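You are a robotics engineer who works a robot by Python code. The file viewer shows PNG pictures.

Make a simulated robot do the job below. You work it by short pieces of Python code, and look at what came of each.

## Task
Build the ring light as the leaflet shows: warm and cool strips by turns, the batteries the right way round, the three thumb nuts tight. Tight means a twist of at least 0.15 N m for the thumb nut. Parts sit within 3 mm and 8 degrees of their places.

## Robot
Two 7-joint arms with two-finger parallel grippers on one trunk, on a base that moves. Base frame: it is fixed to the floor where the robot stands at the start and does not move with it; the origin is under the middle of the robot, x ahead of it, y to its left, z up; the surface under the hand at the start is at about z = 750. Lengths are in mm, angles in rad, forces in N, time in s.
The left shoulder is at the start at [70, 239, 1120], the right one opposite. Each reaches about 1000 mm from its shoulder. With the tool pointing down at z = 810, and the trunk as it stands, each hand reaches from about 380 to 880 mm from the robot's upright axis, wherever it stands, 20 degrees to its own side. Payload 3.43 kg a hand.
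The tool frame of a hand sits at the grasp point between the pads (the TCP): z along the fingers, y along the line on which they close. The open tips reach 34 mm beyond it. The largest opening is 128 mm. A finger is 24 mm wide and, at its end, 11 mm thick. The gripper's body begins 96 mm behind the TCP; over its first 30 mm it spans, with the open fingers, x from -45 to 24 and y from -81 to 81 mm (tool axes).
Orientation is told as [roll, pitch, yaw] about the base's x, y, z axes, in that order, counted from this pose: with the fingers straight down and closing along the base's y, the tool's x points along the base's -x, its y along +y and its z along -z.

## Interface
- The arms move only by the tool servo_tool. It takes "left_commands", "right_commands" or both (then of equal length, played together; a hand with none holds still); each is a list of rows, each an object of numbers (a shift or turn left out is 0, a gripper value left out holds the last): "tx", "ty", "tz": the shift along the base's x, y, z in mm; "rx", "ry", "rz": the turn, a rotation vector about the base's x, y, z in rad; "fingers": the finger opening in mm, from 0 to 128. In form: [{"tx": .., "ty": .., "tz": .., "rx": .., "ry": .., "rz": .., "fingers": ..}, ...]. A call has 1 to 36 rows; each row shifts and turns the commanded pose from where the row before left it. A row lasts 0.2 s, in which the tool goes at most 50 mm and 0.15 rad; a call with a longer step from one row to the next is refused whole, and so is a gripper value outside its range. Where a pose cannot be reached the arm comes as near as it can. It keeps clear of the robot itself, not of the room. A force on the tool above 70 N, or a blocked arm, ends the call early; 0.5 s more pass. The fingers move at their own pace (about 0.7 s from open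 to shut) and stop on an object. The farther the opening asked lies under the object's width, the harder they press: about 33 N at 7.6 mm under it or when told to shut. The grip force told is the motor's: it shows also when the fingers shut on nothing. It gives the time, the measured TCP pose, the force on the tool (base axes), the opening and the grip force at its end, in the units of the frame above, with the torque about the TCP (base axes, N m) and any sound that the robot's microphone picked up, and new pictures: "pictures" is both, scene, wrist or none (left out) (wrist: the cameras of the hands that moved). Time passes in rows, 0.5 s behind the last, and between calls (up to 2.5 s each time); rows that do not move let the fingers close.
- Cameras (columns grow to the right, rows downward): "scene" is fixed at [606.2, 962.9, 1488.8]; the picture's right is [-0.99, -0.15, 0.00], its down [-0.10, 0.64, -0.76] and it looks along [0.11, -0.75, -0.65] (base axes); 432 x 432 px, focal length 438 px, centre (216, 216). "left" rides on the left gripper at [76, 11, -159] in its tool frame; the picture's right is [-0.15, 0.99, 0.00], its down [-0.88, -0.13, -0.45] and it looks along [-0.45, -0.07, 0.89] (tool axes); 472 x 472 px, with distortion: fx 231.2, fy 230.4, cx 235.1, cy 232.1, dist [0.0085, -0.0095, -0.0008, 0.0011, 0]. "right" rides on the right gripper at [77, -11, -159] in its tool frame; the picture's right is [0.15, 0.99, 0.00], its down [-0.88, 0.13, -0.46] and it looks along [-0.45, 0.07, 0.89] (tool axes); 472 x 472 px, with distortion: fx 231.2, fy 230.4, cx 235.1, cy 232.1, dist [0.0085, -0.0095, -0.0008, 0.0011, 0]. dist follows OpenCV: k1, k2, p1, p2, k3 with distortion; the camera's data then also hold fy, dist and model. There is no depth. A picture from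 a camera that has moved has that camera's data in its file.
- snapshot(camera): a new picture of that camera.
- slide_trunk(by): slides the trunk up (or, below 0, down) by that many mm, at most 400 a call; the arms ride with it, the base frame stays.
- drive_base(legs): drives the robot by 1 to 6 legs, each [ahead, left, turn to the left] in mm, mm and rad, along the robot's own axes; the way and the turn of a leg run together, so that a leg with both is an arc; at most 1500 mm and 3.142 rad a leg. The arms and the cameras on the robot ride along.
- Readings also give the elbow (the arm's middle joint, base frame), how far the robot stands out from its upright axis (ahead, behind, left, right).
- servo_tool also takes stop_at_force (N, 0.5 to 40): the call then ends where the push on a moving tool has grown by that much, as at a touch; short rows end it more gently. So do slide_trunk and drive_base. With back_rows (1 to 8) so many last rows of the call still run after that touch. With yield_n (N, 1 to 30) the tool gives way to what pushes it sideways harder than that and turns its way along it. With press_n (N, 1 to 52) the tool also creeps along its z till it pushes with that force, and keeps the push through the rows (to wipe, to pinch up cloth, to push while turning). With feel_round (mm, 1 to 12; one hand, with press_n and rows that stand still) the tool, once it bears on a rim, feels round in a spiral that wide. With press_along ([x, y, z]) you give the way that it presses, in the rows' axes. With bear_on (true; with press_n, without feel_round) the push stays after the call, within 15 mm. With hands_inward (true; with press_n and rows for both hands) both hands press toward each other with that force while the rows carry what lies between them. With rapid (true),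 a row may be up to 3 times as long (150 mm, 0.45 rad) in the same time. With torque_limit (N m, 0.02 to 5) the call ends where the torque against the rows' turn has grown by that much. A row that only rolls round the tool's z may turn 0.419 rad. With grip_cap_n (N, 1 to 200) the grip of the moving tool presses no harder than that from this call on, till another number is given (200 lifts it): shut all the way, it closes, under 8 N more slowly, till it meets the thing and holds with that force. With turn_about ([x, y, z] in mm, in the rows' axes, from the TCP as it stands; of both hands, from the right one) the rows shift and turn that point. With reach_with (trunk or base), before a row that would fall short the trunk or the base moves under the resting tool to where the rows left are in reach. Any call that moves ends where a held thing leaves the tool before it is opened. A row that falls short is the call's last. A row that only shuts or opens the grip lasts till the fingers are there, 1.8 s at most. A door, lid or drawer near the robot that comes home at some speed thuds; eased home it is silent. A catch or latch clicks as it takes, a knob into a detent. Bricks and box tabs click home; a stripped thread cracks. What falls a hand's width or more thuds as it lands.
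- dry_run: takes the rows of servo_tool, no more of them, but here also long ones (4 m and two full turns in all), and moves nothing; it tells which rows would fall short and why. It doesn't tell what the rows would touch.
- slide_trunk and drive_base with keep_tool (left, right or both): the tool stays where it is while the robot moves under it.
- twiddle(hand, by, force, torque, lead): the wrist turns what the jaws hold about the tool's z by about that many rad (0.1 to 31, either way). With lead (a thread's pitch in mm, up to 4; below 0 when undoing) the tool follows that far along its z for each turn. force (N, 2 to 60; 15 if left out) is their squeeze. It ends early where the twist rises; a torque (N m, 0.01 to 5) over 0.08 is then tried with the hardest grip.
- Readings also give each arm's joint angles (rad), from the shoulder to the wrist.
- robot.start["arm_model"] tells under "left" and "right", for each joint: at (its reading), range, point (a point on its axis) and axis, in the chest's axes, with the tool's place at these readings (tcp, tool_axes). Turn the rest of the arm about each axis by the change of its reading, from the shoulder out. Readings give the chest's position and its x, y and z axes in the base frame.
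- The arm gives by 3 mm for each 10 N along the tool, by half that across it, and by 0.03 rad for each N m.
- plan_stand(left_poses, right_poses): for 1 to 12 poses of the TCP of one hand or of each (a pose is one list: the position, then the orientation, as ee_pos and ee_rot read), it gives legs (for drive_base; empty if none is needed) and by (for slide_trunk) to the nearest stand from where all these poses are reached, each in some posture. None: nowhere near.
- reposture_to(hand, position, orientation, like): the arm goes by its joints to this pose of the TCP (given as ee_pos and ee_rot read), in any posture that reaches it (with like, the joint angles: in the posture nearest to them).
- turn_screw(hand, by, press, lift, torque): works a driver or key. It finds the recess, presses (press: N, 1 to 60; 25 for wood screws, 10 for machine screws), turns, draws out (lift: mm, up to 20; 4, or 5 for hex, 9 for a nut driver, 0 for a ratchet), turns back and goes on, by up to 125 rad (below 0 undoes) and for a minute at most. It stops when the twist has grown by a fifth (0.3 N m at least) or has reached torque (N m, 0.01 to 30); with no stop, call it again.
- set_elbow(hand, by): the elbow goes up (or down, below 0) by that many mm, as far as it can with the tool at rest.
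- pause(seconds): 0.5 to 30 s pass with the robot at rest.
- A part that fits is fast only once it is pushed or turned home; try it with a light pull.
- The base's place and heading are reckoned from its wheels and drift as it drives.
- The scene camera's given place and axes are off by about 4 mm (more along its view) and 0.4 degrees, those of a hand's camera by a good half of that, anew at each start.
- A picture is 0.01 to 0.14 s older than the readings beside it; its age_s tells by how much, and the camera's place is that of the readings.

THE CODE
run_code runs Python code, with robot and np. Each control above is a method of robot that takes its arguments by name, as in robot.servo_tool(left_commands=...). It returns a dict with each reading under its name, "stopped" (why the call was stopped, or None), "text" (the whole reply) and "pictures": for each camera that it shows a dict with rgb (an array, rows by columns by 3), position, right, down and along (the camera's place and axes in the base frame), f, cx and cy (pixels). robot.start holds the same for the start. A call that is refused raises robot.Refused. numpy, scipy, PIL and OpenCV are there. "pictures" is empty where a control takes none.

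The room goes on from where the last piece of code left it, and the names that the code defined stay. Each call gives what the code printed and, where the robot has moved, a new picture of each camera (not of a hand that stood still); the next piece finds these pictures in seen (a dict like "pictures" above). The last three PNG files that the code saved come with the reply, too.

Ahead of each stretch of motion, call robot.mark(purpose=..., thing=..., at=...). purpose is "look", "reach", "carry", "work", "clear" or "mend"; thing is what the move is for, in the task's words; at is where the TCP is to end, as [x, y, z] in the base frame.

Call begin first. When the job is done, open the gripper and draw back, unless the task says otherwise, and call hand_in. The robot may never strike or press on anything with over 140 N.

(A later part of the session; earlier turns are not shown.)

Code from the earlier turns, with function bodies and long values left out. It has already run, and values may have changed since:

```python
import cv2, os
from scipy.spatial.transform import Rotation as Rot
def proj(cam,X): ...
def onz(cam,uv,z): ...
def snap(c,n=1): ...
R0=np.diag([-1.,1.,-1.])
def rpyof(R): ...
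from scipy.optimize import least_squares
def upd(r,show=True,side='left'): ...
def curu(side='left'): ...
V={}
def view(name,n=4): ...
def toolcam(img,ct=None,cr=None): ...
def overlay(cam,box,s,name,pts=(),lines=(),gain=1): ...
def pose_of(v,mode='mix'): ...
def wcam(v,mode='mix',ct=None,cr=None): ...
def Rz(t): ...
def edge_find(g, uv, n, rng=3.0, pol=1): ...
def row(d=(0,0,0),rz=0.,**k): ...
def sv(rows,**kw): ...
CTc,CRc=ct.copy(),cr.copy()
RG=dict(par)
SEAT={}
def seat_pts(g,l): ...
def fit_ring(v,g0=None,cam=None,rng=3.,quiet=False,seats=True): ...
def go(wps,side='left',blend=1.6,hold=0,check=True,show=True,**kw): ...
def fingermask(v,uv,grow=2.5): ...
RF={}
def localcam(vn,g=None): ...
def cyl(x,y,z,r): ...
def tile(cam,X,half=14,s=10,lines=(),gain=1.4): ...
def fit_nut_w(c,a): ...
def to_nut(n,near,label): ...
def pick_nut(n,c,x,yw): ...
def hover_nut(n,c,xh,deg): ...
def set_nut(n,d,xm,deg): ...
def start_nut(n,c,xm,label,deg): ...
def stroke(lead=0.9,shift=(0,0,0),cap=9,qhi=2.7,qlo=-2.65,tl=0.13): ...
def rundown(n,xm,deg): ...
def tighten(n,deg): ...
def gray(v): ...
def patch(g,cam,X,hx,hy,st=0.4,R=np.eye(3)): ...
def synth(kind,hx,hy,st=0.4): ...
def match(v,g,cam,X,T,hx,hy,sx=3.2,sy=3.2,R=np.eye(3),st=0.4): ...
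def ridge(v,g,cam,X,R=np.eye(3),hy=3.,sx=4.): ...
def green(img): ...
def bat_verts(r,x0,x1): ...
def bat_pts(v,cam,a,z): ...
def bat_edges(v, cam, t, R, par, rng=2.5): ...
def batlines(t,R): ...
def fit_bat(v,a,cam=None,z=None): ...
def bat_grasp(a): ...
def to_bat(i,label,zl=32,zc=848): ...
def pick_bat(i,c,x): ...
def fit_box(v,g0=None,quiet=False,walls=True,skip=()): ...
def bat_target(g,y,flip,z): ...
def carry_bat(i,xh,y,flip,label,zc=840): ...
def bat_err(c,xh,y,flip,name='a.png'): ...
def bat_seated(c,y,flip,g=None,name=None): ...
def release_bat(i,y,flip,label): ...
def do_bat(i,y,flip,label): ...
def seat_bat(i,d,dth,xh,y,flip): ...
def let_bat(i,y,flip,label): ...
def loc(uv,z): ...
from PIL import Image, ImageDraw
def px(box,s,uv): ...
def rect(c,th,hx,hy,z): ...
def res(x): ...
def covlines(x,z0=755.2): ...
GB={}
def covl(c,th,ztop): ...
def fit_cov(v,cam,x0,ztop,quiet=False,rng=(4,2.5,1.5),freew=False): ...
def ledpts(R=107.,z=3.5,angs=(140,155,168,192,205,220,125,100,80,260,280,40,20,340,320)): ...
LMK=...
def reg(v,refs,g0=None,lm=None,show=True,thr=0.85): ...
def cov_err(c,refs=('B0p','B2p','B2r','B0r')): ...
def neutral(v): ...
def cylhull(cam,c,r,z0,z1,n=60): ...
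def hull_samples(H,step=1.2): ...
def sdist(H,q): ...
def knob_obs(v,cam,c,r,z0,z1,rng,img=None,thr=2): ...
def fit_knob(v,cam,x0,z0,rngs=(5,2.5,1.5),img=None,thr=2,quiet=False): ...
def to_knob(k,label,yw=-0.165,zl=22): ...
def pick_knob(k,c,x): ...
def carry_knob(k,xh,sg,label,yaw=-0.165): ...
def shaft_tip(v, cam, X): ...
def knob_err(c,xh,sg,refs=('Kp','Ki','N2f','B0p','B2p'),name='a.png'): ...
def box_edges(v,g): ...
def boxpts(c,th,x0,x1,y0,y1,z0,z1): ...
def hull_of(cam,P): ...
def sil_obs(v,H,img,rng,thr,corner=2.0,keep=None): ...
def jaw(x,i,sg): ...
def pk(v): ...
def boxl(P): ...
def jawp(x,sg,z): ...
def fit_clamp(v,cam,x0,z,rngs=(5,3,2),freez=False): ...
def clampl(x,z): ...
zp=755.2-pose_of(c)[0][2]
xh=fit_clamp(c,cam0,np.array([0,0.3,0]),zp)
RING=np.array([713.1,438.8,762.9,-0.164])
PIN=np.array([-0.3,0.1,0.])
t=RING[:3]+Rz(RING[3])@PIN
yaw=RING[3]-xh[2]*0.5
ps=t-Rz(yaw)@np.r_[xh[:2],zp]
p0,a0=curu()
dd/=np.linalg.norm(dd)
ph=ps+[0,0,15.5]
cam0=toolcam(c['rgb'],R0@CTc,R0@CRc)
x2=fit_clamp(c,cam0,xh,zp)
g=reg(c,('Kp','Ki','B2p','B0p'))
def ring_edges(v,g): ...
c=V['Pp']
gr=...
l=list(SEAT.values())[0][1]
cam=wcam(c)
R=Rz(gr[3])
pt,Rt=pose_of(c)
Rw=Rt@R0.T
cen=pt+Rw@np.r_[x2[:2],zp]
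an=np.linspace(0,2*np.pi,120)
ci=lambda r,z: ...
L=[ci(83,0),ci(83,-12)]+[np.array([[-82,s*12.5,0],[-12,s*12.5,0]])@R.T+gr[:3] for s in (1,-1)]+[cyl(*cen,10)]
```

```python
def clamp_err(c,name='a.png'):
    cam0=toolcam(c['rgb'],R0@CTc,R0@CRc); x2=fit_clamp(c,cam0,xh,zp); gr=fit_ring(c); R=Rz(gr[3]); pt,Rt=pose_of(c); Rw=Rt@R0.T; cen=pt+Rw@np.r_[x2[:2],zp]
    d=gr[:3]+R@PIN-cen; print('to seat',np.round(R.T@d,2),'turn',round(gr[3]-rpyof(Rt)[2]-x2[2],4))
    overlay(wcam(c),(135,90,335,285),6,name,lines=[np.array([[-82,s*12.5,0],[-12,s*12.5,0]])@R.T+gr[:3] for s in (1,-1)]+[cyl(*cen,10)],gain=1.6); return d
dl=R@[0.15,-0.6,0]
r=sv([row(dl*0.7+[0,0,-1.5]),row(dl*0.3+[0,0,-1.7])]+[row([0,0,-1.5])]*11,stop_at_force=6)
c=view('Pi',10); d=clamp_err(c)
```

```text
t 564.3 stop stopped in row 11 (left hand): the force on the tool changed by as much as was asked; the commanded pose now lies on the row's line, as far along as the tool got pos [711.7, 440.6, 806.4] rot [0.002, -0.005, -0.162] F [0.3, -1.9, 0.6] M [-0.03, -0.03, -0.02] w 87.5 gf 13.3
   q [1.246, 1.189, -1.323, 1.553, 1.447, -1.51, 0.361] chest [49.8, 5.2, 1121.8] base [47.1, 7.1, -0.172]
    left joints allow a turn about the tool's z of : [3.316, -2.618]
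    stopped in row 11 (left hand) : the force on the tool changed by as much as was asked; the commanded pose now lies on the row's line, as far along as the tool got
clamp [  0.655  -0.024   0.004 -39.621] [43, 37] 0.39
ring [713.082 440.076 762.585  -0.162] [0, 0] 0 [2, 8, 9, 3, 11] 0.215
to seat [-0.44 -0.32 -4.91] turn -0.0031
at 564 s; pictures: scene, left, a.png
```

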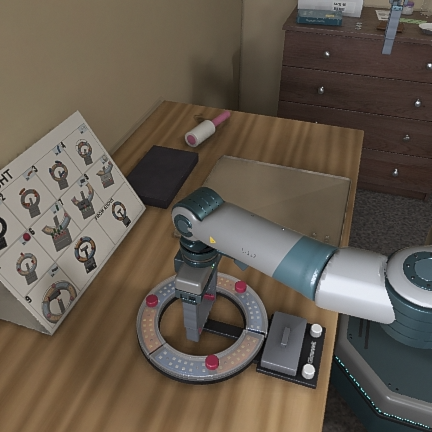

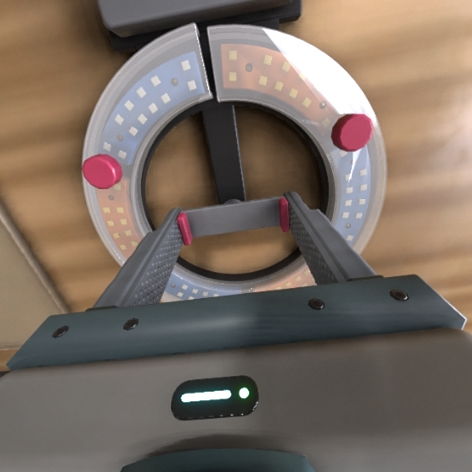

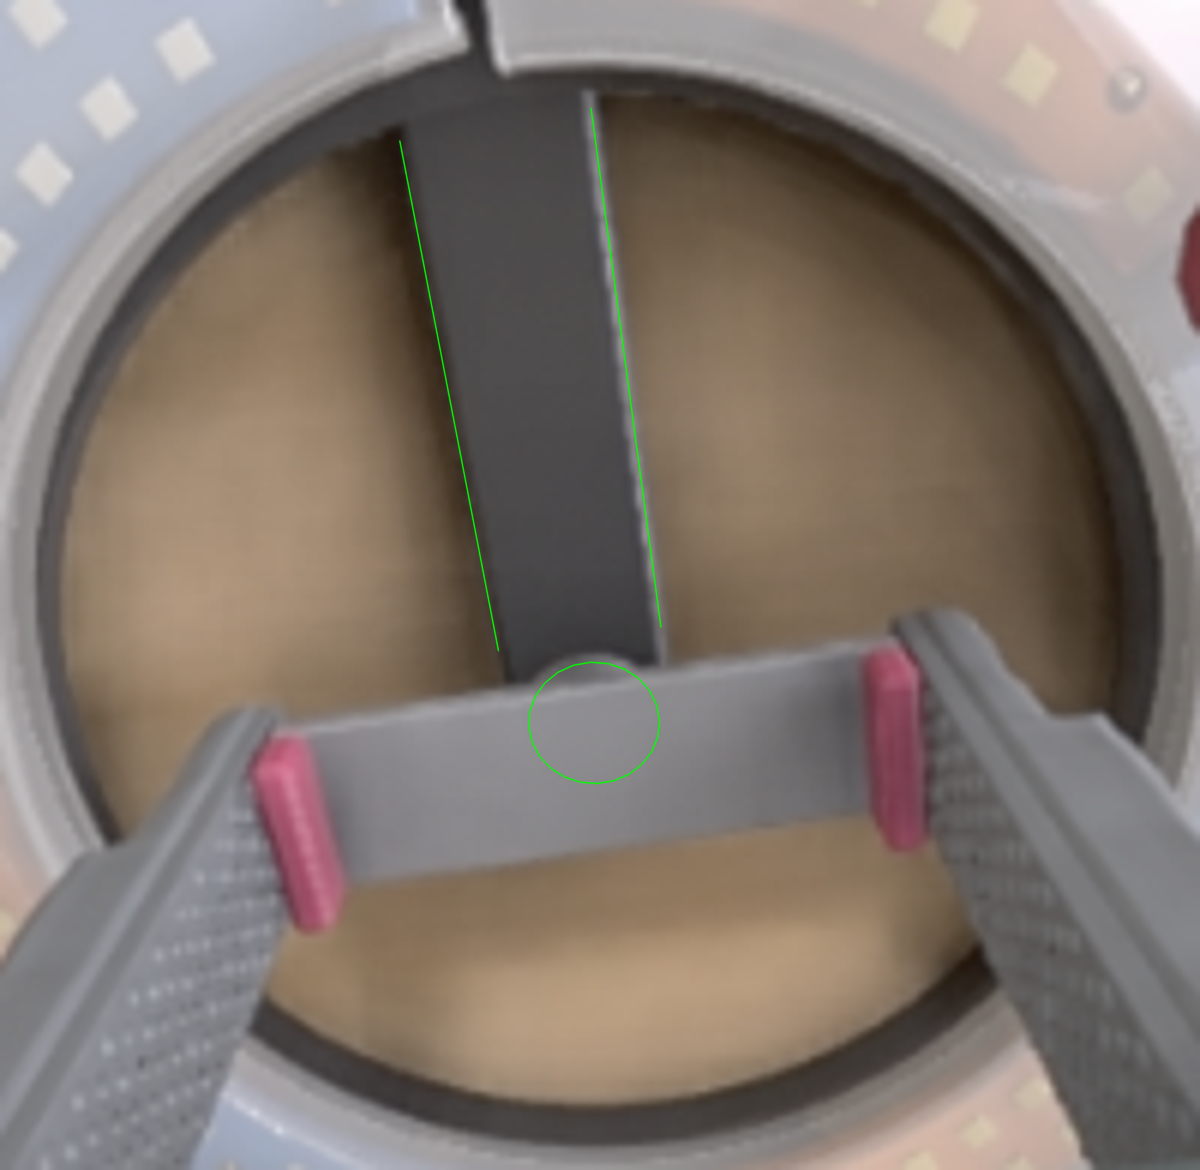

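```python
robot.mark(purpose='work',thing='phone clamp',at=[711.5,440.0,802.3])
dl=R@[-0.3,-0.5,0]
r=sv([row(dl+[0,0,-0.6])]+[row([0,0,-1.3])]*6,stop_at_force=12)
c=view('Pj',10); d=clamp_err(c)
```

```text
t 566.0 stop None pos [711.3, 439.1, 806.7] rot [0.007, -0.008, -0.164] F [1.3, 0.4, 11.8] M [0.0, -0.12, -0.01] w 87.5 gf 12.4
   q [1.241, 1.189, -1.321, 1.553, 1.442, -1.503, 0.363] chest [48.4, 6.7, 1120.9] base [47.0, 7.1, -0.172]
    left joints allow a turn about the tool's z of : [3.316, -2.618]
clamp [  0.687  -0.024   0.004 -39.621] [43, 37] 0.35
ring [712.982 439.218 763.04   -0.163] [0, 0] 0 [7, 9, 9, 5, 9] 0.221
to seat [-0.28 -0.13 -3.8 ] turn -0.005
at 566 s; pictures: scene, a.png
```

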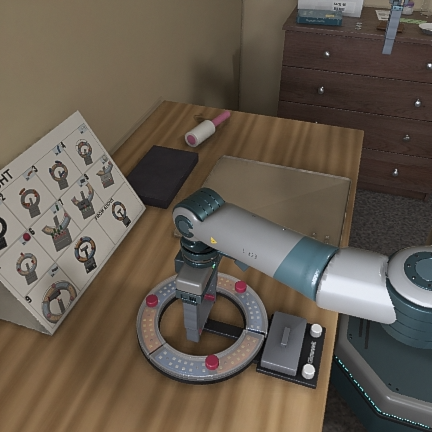

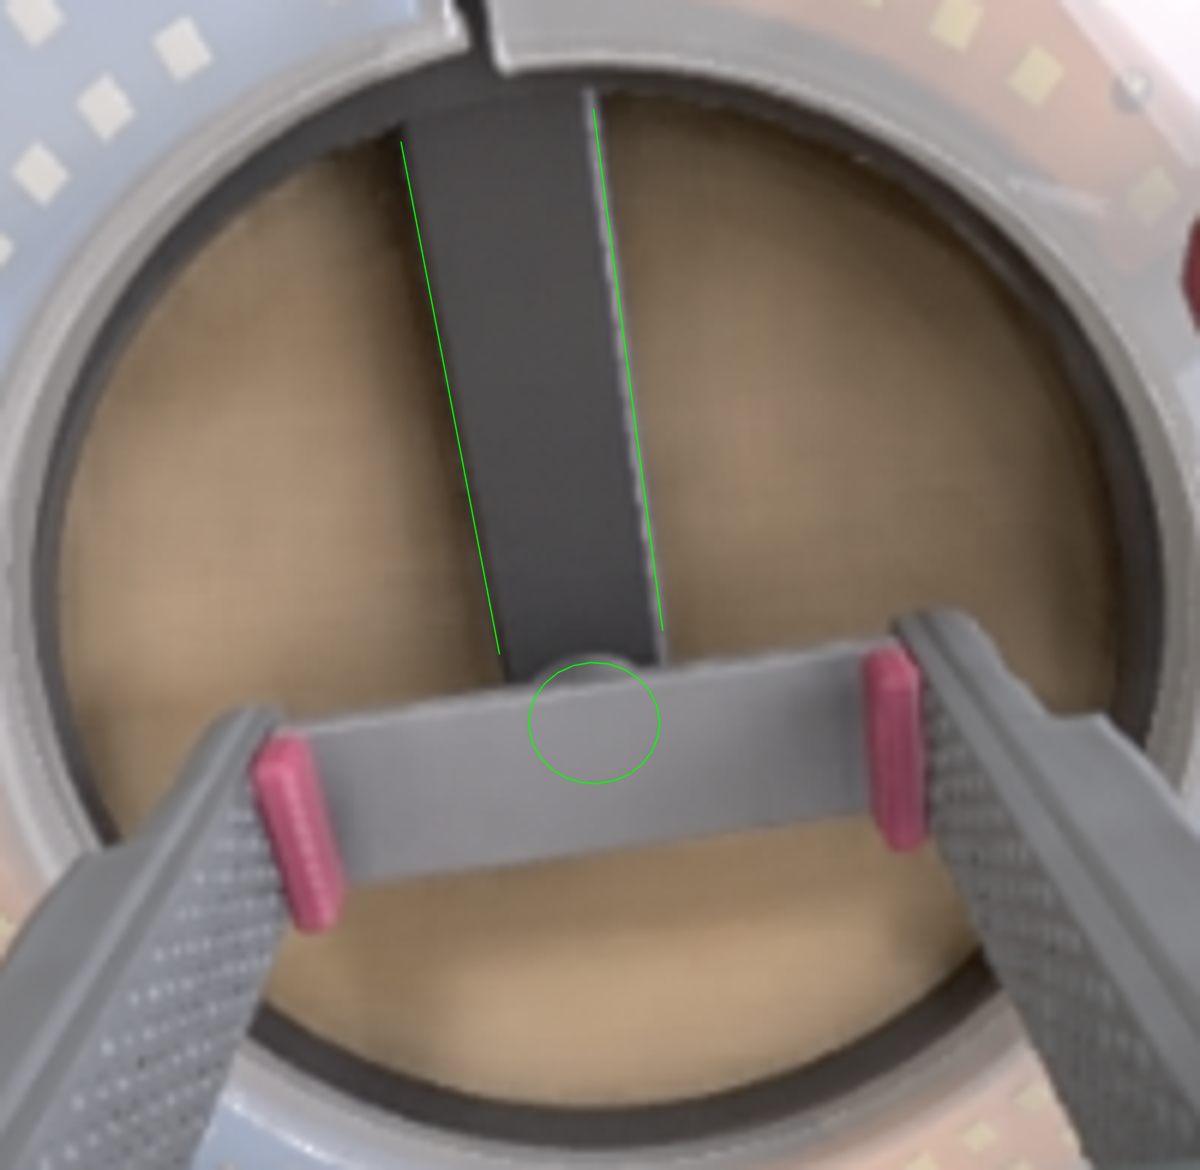

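```python
good=[]
for n in V:
    v=V[n]
    if n[0] in 'PO' or n in('leaf',) or 'p' not in v: continue
    cam=wcam(v); X=np.array([713.3,438.8,768.]); 
    if (X-cam['position'])@cam['along']<80: continue
    uv=proj(cam,X)
    if fingermask(v,uv[None],10).all() and (uv>20).all() and (uv<450).all() and np.linalg.norm(X-cam['position'])<330: good.append(n); print(n,np.round(cam['position']-X),end='; ')
t=[tile(wcam(V[n]),np.array([713.3,438.8,766.]),half=22,s=4.5,gain=1.8) for n in good]
t=[cv2.putText(np.ascontiguousarray(a),n,(3,14),0,0.5,(255,255,0),1) for a,n in zip(t,good)]
while len(t)%8: t.append(t[0]*0)
Image.fromarray(np.vstack([np.hstack(t[i:i+8]) for i in range(0,len(t),8)])).save('a.png')
```

```text
w1h [-25.  37. 260.]; m1 [-31. -37. 207.]; m2 [-30. -34. 186.]; m3 [-30. -34. 186.]; m4 [-29. -34. 196.]; w1h2 [-33. 117. 201.]; w1i [-34. 116. 187.]; w1r [-32. 117. 186.]; W2p [ 85. 118. 198.]; W2i [ 84. 116. 186.]; W2r [ 85. 114. 186.]; W3p [  45. -134.  198.]; W3i [  45. -137.  186.]; W3r [  45. -137.  186.]; C2p [-44. 137. 197.]; C2i [-43. 136. 186.]; C2r [-43. 136. 186.]; C1p [140. -30. 198.]; C1i [140. -30. 187.]; C1r [139. -29. 186.]; C3p [-116.   25.  198.]; C3i [-118.   26.  186.]; C3r [-118.   26.  186.]; D1p [-101.  100.  206.]; D1i [-103.   99.  188.]; D1r [-103.   99.  188.]; D2p [139.  39. 206.]; D2i [139.  42. 187.]; D2r [140.  42. 184.]; D3p [   5. -142.  205.]; D3i [   8. -143.  186.]; D3r [   8. -144.  185.]; N1p [-97.  45. 218.]; N1i [-97.  47. 207.]; N1t [ 42.  98. 207.]; N1u [-117.  103.  208.]; N1v [-116.  105.  207.]; N1s1 [ 42. 108. 206.]; N3p [ 81. -88. 219.]; N3i [ 82. -91. 207.]; N3f [ 58.  45. 203.]; N2p [-133.  -41.  222.]; N2i [-132.  -40.  209.]; N2j [-131.  -40.  217.]; N2t [  -1. -122.  207.]; B0p [-130.  138.  205.]; B0q [-133.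  139.  203.]; B0i [-134.  139.  200.]; B0j [-133.  139.  197.]; B0r [-133.  139.  197.]; B1p [-191.  -33.  205.]; B1i [-192.  -35.  197.]; B1r [-192.  -34.  197.]; B2p [-140.   91.  207.]; B2i [-142.   89.  203.]; B2j [-142.   89.  203.]; B2r [-141.   89.  203.]; B3p [-198.  -83.  205.]; B3q [-198.  -87.  203.]; B3i [-201.  -86.  200.]; B3j [-201.  -86.  200.]; B3k [-199.  -86.  197.]; B3r [-200.  -86.  197.]; Kp [-141.  103.  223.]; Ki [-141.  102.  208.]; Kr [-141.  102.  208.];
at 566 s; pictures: a.png
```

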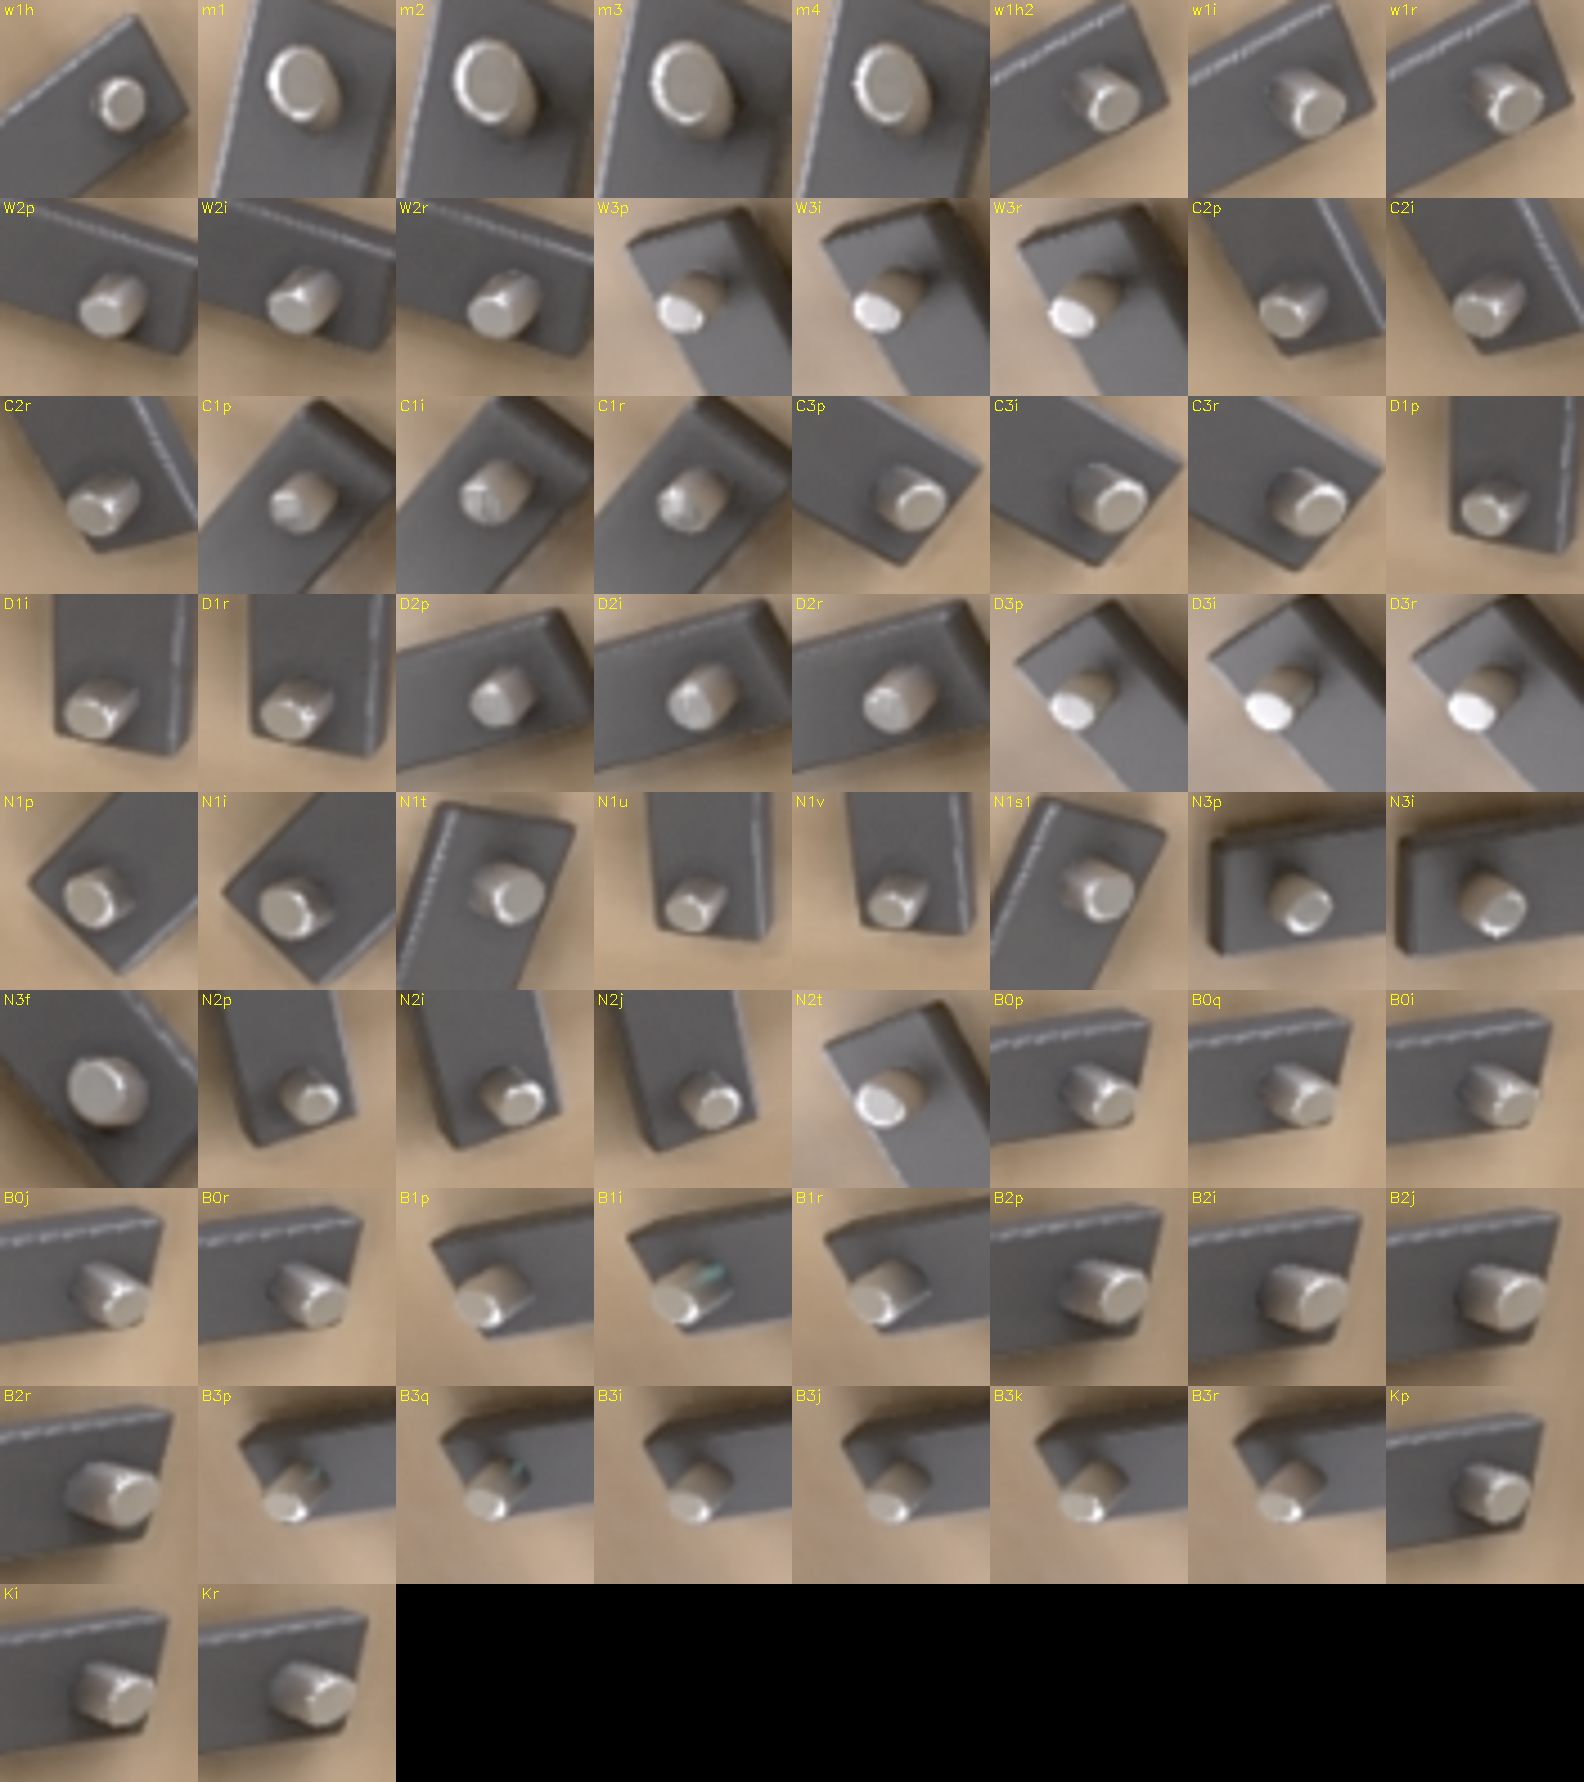

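```python
o={'m2':(93,82),'w1i':(128,110),'W2i':(97,110),'W3i':(85,115),'C2i':(91,119),'C1i':(85,110),'C3i':(132,110),'D2i':(96,117),'D3i':(81,117),'N3i':(115,123),'N2i':(126,114),'N3f':(98,100)}
ob=[]; GG={}
for n,uv in o.items():
    u0=proj(wcam(V[n]),np.array([713.3,438.8,766.])); q=px((int(u0[0])-22,int(u0[1])-22),4.5,uv)
    GG[n]=RF[n] if n in RF else fit_ring(V[n],quiet=True,seats=n[0] in 'DN')
    ob.append((n,q)); print(n,np.round(GG[n],2),end=' | ')
s=least_squares(lambda x:np.concatenate([proj(wcam(V[n]),x)-q for n,q in ob]),np.array([713,439,773.])); print('\nworld',s.x,np.round(s.fun,1))
s=least_squares(lambda x:np.concatenate([proj(localcam(n,GG[n]),x)-q for n,q in ob]),np.array([0,0,10.])); print('local',s.x,np.round(s.fun,1)); PT=s.x
t=[]
for n in o:
    t.append(tile(localcam(n,GG[n]),np.array([0,0,4.]),half=22,s=8,gain=1.8,lines=[cyl(PT[0],PT[1],PT[2],5),cyl(PT[0],PT[1],0,5),np.array([[-30,12,0],[12,12,0],[12,-12,0],[-30,-12,0.]])]))
Image.fromarray(np.vstack([np.hstack(t[i:i+4]) for i in range(0,12,4)])).save('a.png')
```

```text
m2 [714.1  439.04 762.56  -0.15] | w1i [714.92 438.38 762.62  -0.16] | W2i [714.98 439.88 762.28  -0.15] | W3i [714.58 438.13 762.48  -0.15] | C2i [713.3  439.57 762.62  -0.16] | C1i [715.48 439.24 762.21  -0.16] | C3i [714.17 440.16 762.73  -0.16] | D2i [715.83 438.11 764.1   -0.16] | D3i [714.57 438.09 764.03  -0.16] | N3i [711.31 441.58 759.61  -0.16] | N2i [713.7  440.01 763.56  -0.16] | N3f [714.21 439.55 762.69  -0.15] | 
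world [714.42578394 439.56629646 772.68741821] [-0.8 -0.9 -1.1 -0.3 -1.2  0.8 -0.8  0.4  0.6  0.4 -0.1  0.1 -1.1  0.7 -0.9 -1.3  0.  -0.2 -0.1 -1.  -1.   0.5  0.1  0.8]
local [ 0.07404842  0.35886503 10.31918993] [-0.5 -0.5  0.2  0.  -0.3  0.3 -0.1 -0.3  0.1 -0.5  0.5 -1.  -0.4 -0.2  0.4 -0.  -0.3 -0.3  2.1 -0.5  0.1  0.1  0.1  0.3]
at 566 s; pictures: a.png
```

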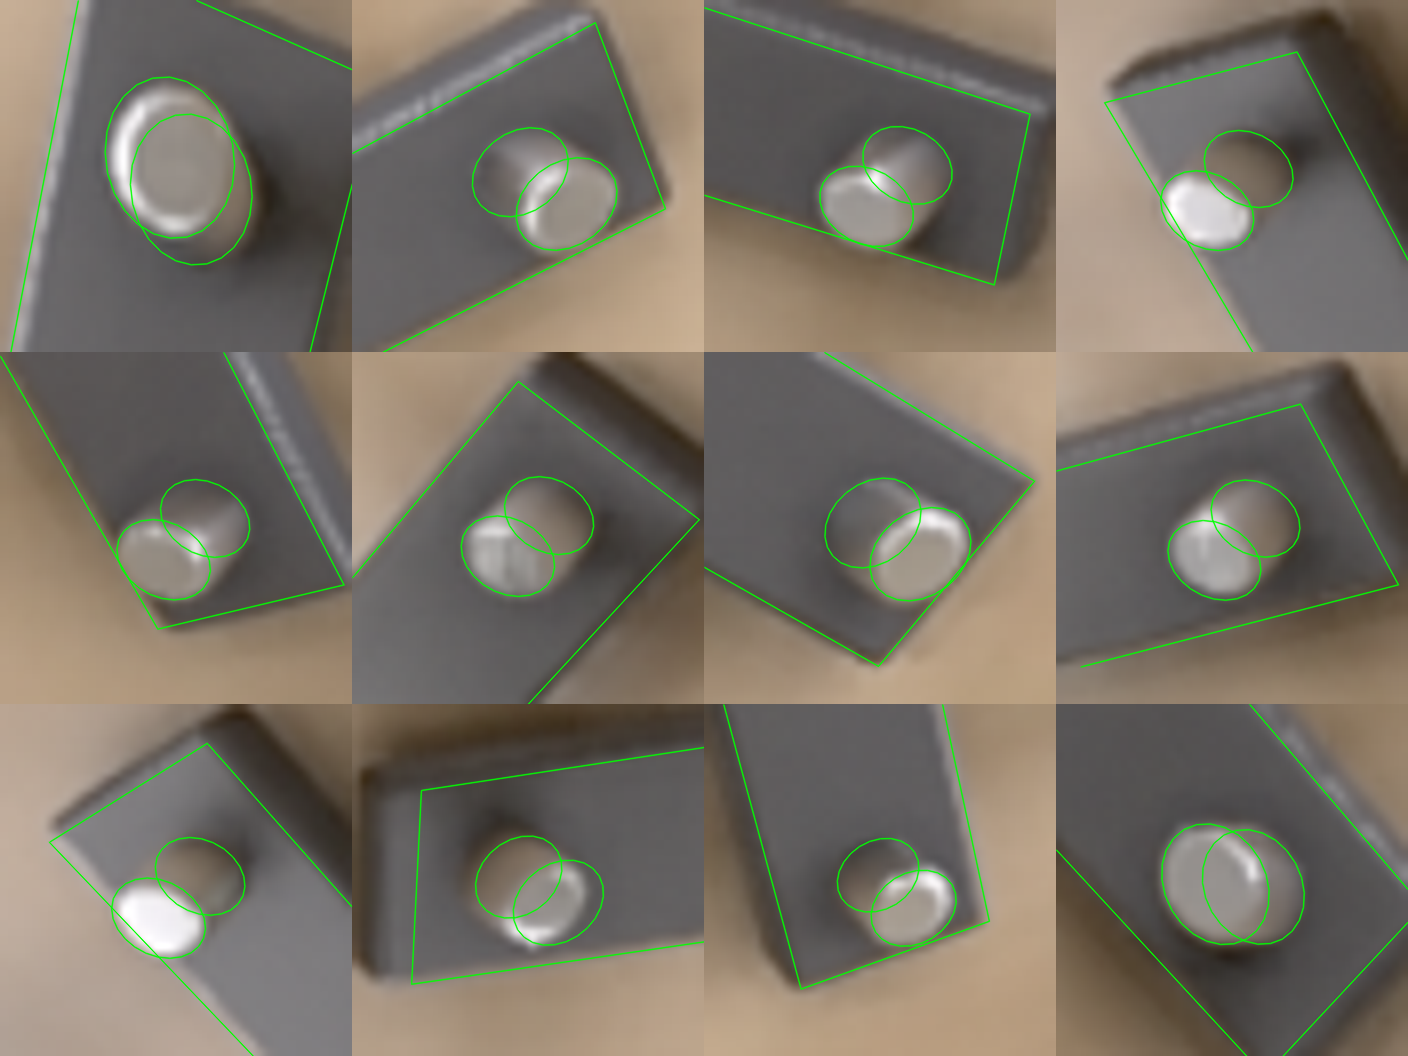

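```python
r=robot.pause(seconds=1.0); upd(r); print([k for k in r.keys()])
s_=robot.snapshot(camera='scene'); print([k for k in s_.keys()], s_.get('left_moment'))
im=snap('scene',12)
Image.fromarray(np.clip(im['rgb'],0,255).astype(np.uint8)).crop((160,280,250,360)).resize((1080,960),Image.BICUBIC).save('a.png')
```

```text
t 567.0 stop None pos [711.3, 439.0, 806.5] rot [0.007, -0.006, -0.164] F [1.6, 0.9, 12.0] M [0.04, -0.05, 0.01] w 87.5 gf 13.4
   q [1.239, 1.189, -1.321, 1.552, 1.442, -1.503, 0.361] chest [48.3, 6.6, 1120.8] base [47.1, 7.1, -0.172]
    left_mean force : [1.32, 0.84, 12.08]
    right_mean force : [-0.04, 0.1, -0.25]
['stopped', 'text', 'time', 'left_ee_pos', 'left_ee_rot', 'left_force', 'left_mean force', 'left_moment', 'left_grip_width', 'left_grasp_force', 'left_joint angles', 'left_elbow', 'right_ee_pos', 'right_ee_rot', 'right_force', 'right_mean force', 'right_moment', 'right_grip_width', 'right_grasp_force', 'right_joint angles', 'right_elbow', 'trunk travel left (down, up)', 'robot x, y, heading', 'stands out', 'chest position', 'chest axes', 'pictures']
['stopped', 'text', 'taken', 'pictures'] None
at 567 s; pictures: scene, a.png
```

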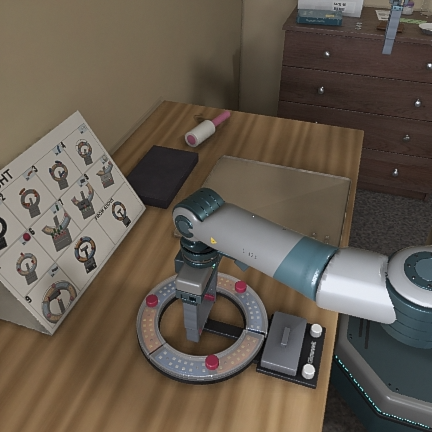

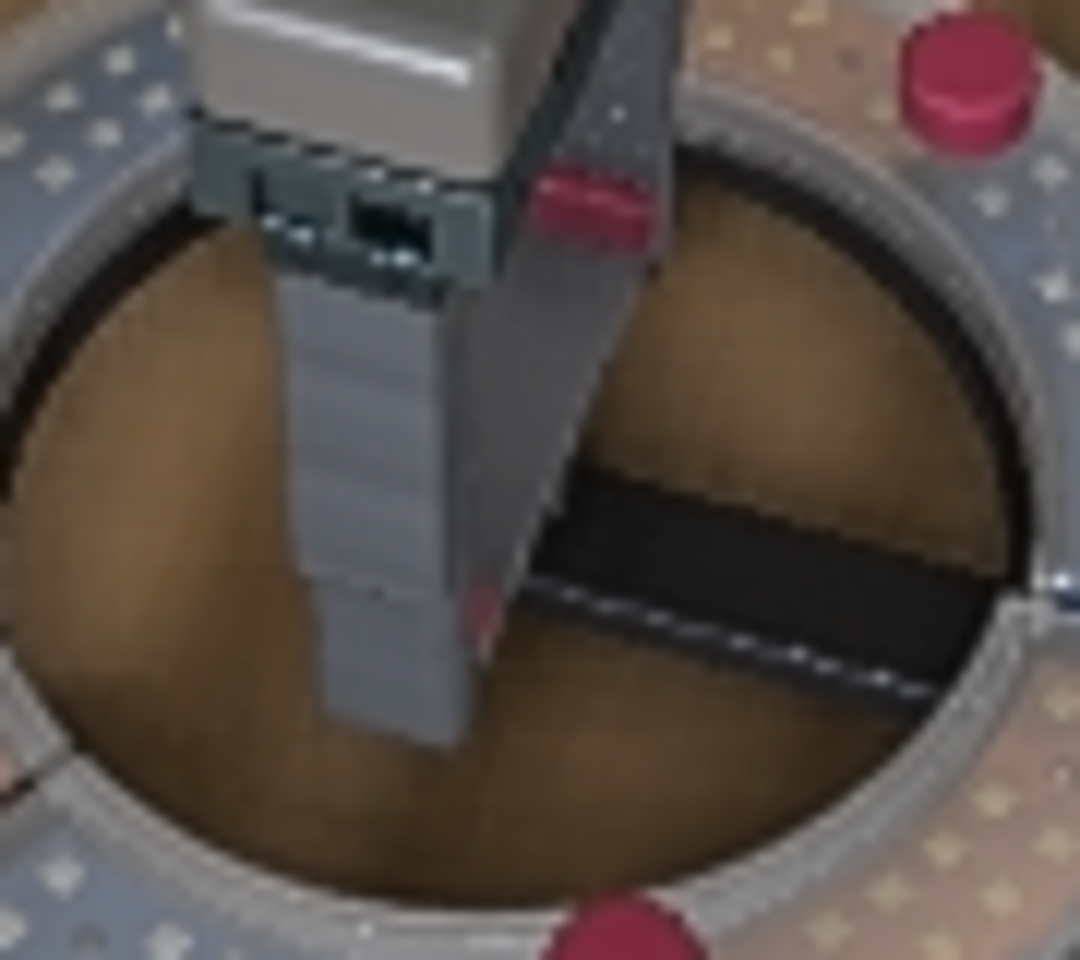

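```python
c=view('Pk',16)
def relpose(a,b):
    # motion of the body in the tool frame from view a to view b, by LED patches
    ga=fit_ring(V[a],quiet=True); pt,Rt=pose_of(V[a]); cam=toolcam(None,CTc,CRc)
    X=np.vstack([seat_pts(ga,l)[2:] for _,(col,l) in SEAT.items()]); Xt=(X-pt)@Rt; uv=proj(cam,Xt); ok=fingermask(V[a],uv,7); Xt=Xt[ok]; uv=uv[ok]
    A=np.clip(gray(V[a]),0,255).astype(np.uint8); B=np.clip(gray(V[b]),0,255).astype(np.uint8)
    pb,Rb=pose_of(V[b]); u0=proj(cam,(X[ok]-pb)@Rb)
    q,st,er=cv2.calcOpticalFlowPyrLK(A,B,uv.astype(np.float32)[:,None],u0.astype(np.float32)[:,None],winSize=(11,11),maxLevel=0,flags=cv2.OPTFLOW_USE_INITIAL_FLOW); q=q[:,0]; k=st[:,0]>0
    c0=np.array([0,0,35.])
    s=least_squares(lambda x:(proj(cam,Rot.from_rotvec(x[3:]).apply(Xt[k]-c0)+c0+x[:3])-q[k]).ravel(),np.zeros(6),loss='soft_l1',f_scale=0.1,x_scale=[1,1,1,.005,.005,.005])
    print(a,b,'body moved in tool axes',np.round(s.x[:3],2),np.round(s.x[3:],4),k.sum(),np.median(np.abs(s.fun)).round(2))
relpose('Pp','Pi'); relpose('Pi','Pj'); relpose('Pj','Pk')
cam0=toolcam(c['rgb'],R0@CTc,R0@CRc)
for n in ('Pg','Pp','Pi','Pk'): fit_clamp(V[n],toolcam(V[n]['rgb'],R0@CTc,R0@CRc),xh,zp,freez=True)
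Image.fromarray(np.hstack([overlay(wcam(V[n]),(212,185,256,229),11,None,gain=2) for n in ('Pp','Pi','Pk')])).save('a.png')
```

```text
Traceback (most recent call last):
  File "code142", line 12, in <module>
    relpose('Pp','Pi'); relpose('Pi','Pj'); relpose('Pj','Pk')
    ~~~~~~~^^^^^^^^^^^
  File "code142", line 8, in relpose
    q,st,er=cv2.calcOpticalFlowPyrLK(A,B,uv.astype(np.float32)[:,None],u0.astype(np.float32)[:,None],winSize=(11,11),maxLevel=0,flags=cv2.OPTFLOW_USE_INITIAL_FLOW); q=q[:,0]; k=st[:,0]>0
            ~~~~~~~~~~~~~~~~~~~~~~~~^^^^^^^^^^^^^^^^^^^^^^^^^^^^^^^^^^^^^^^^^^^^^^^^^^^^^^^^^^^^^^^^^^^^^^^^^^^^^^^^^^^^^^^^^^^^^^^^^^^^^^^^^^^^^^^^^^^^^^^^^^^^^^^
cv2.error: OpenCV(4.12.0) :-1: error: (-5:Bad argument) in function 'calcOpticalFlowPyrLK'
> Overload resolution failed:
>  - Layout of the output array nextPts is incompatible with cv::Mat
>  - Expected Ptr<cv::UMat> for argument 'nextPts'
at 567 s; pictures: none, as the robot has not moved
```

```python
def relpose(a,b):
    ga=fit_ring(V[a],quiet=True); pt,Rt=pose_of(V[a]); cam=toolcam(None,CTc,CRc)
    X=np.vstack([seat_pts(ga,l)[2:] for _,(col,l) in SEAT.items()]); Xt=(X-pt)@Rt; uv=proj(cam,Xt); ok=fingermask(V[a],uv,7); Xt=Xt[ok]; uv=uv[ok]
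    A=np.clip(gray(V[a]),0,255).astype(np.uint8); B=np.clip(gray(V[b]),0,255).astype(np.uint8)
    pb,Rb=pose_of(V[b]); u0=proj(cam,(X[ok]-pb)@Rb); f=lambda u:np.ascontiguousarray(u.reshape(-1,1,2),np.float32)
    q,st,er=cv2.calcOpticalFlowPyrLK(A,B,f(uv),f(u0),winSize=(11,11),maxLevel=0,flags=cv2.OPTFLOW_USE_INITIAL_FLOW); q=q[:,0]; k=st[:,0]>0
    c0=np.array([0,0,35.])
    s=least_squares(lambda x:(proj(cam,Rot.from_rotvec(x[3:]).apply(Xt[k]-c0)+c0+x[:3])-q[k]).ravel(),np.zeros(6),loss='soft_l1',f_scale=0.1,x_scale=[1,1,1,.005,.005,.005])
    print(a,b,'body moved in tool axes',np.round(s.x[:3],2),np.round(s.x[3:],4),k.sum(),np.median(np.abs(s.fun)).round(2))
relpose('Pp','Pi'); relpose('Pi','Pj'); relpose('Pj','Pk')
for n in ('Pg','Pp','Pi','Pk'): fit_clamp(V[n],toolcam(V[n]['rgb'],R0@CTc,R0@CRc),xh,zp,freez=True)
Image.fromarray(np.hstack([overlay(wcam(V[n]),(212,185,256,229),11,None,gain=2) for n in ('Pp','Pi','Pk')])).save('a.png')
```

```text
Pp Pi body moved in tool axes [  0.26   0.75 -10.74] [-0.0012  0.0016  0.0006] 47 0.1
Pi Pj body moved in tool axes [-0.07  0.01 -1.22] [0.0017 0.0041 0.0021] 43 0.08
Pj Pk body moved in tool axes [ 0.04  0.06 -0.27] [ 0.      0.0001 -0.    ] 43 0.04
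clamp [ -0.075  -0.005   0.005 -38.011] [42, 25] 0.12
clamp [  0.017   0.043   0.005 -38.157] [42, 27] 0.09
clamp [ -0.      0.042   0.005 -38.098] [42, 26] 0.1
clamp [  0.053   0.042   0.005 -38.176] [42, 27] 0.11
at 567 s; pictures: a.png
```

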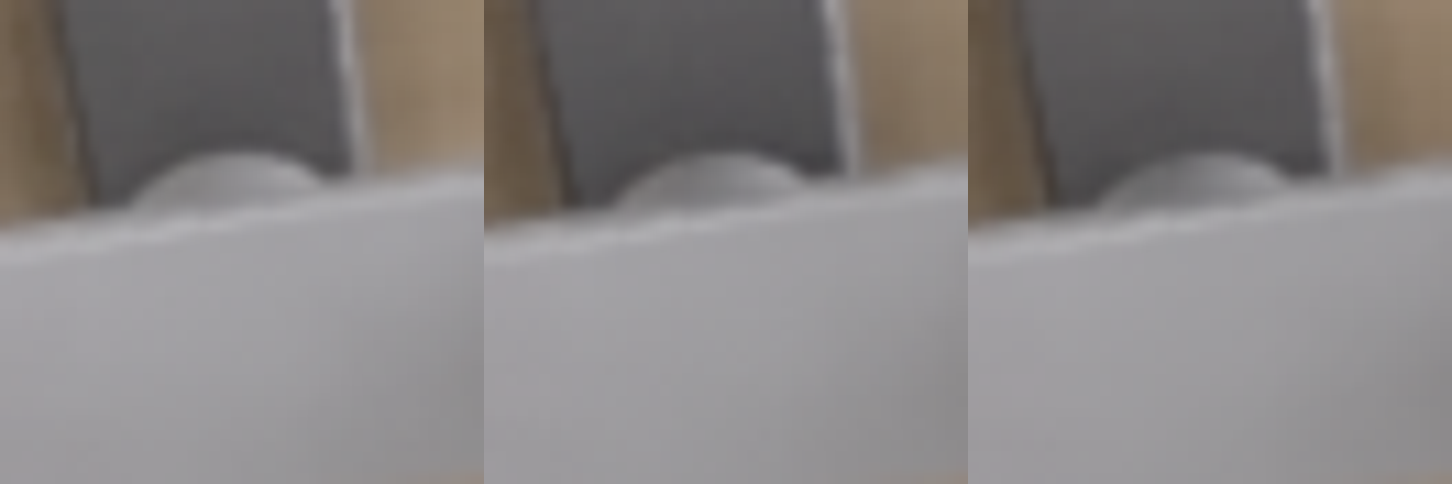

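```python
dl=R@[0.75,0.45,0]
r=sv([row([0,0,3.5]),row(dl*0.5+[0,0,3.0]),row(dl*0.5),row([0,0,-1.5])]+[row([0,0,-1.9])]*5,stop_at_force=16)
c=view('Pl',10); d=clamp_err(c); relpose('Pk','Pl')
```

```text
t 569.1 stop None pos [712.6, 439.9, 801.8] rot [0.003, -0.004, -0.162] F [-1.8, -2.0, 10.8] M [0.01, 0.06, 0.01] w 87.5 gf 13.6
   q [1.232, 1.183, -1.319, 1.543, 1.443, -1.499, 0.356] chest [48.2, 6.6, 1120.8] base [47.0, 7.1, -0.172]
    left joints allow a turn about the tool's z of : [3.316, -2.618]
    heard : snap
clamp [  0.674  -0.038   0.004 -39.621] [43, 37] 0.36
ring [713.291 439.311 763.224  -0.163] [0, 0] 0 [7, 8, 9, 3, 8] 0.211
to seat [-0.27 -0.09  0.78] turn -0.0047
Pk Pl body moved in tool axes [ 0.15  0.09 -4.6 ] [-0.0029 -0.0035 -0.0007] 43 0.12
at 569 s; pictures: scene, left, a.png
```

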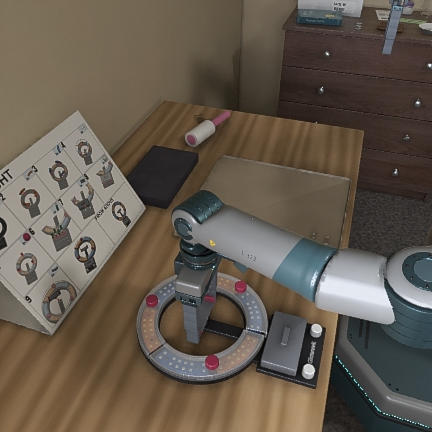

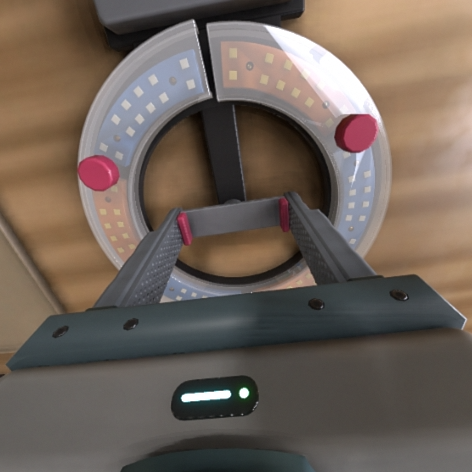

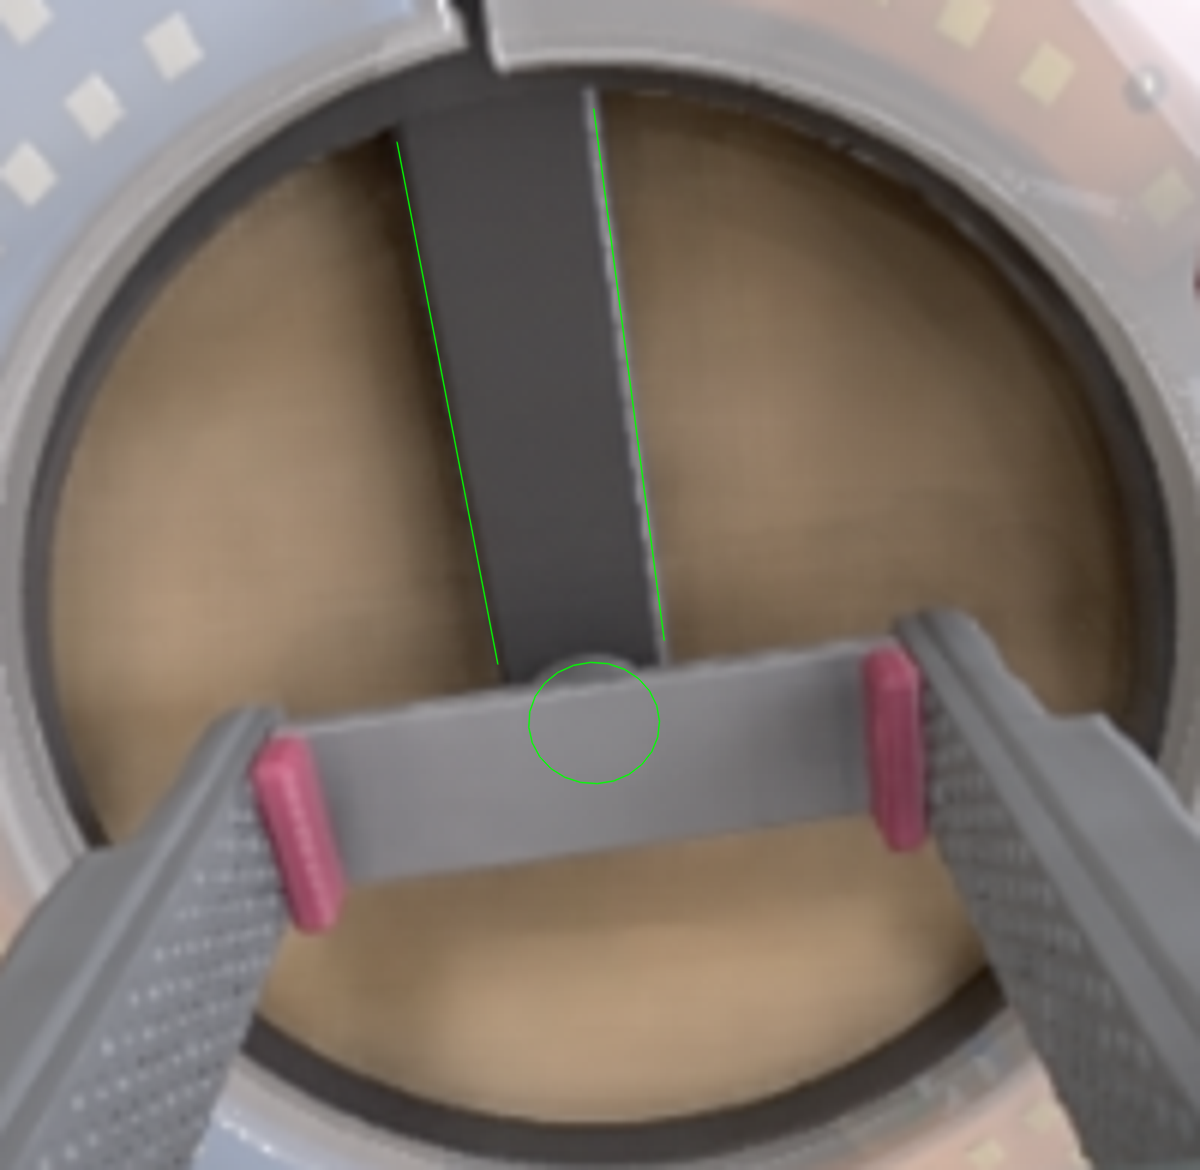

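```python
robot.mark(purpose='clear',thing='phone clamp',at=[655.,448.,950.])
r=sv([row([-0.3,-0.3,4.0]),row([0,0,2.5]),dict(fingers=102.)])
p0,a0=curu()
r=go([dict(p=p0+[0,0,36],v=18),dict(p=p0+[-5,1,62],v=30,f=128.),dict(p=[655,448,950],v=35)],blend=2.0,hold=1)
c=view('End',12); cam=wcam(c)
overlay(cam,(110,0,360,300),4.5,'a.png',gain=1.4)
im=snap('scene',10); Image.fromarray(np.clip(im['rgb'],0,255).astype(np.uint8)).crop((125,255,340,400)).resize((1290,870),Image.BICUBIC).save('b.png')
```

```text
t 570.1 stop None pos [712.4, 440.0, 801.7] rot [0.004, -0.002, -0.162] F [0.4, 1.1, -0.6] M [0.0, 0.02, -0.01] w 101.4 gf 0.1
   q [1.232, 1.185, -1.318, 1.548, 1.442, -1.503, 0.36] chest [50.0, 5.8, 1122.0] base [47.1, 7.1, -0.172]
    left joints allow a turn about the tool's z of : [3.316, -2.618]
t 572.4 stop None pos [654.8, 449.7, 950.7] rot [0.004, -0.002, -0.162] F [-0.3, 0.9, 0.8] M [0.0, -0.01, 0.0] w 127.9 gf 0.1
   q [1.405, 1.312, -1.182, 1.751, 1.566, -1.801, 0.438] chest [49.8, 5.9, 1122.0] base [47.1, 7.1, -0.172]
    left joints allow a turn about the tool's z of : [3.316, -2.443]
   rows 9 err [-0.2  1.7  0.7] [0. 0. 0.]
at 572 s; pictures: scene, left, a.png, b.png
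```

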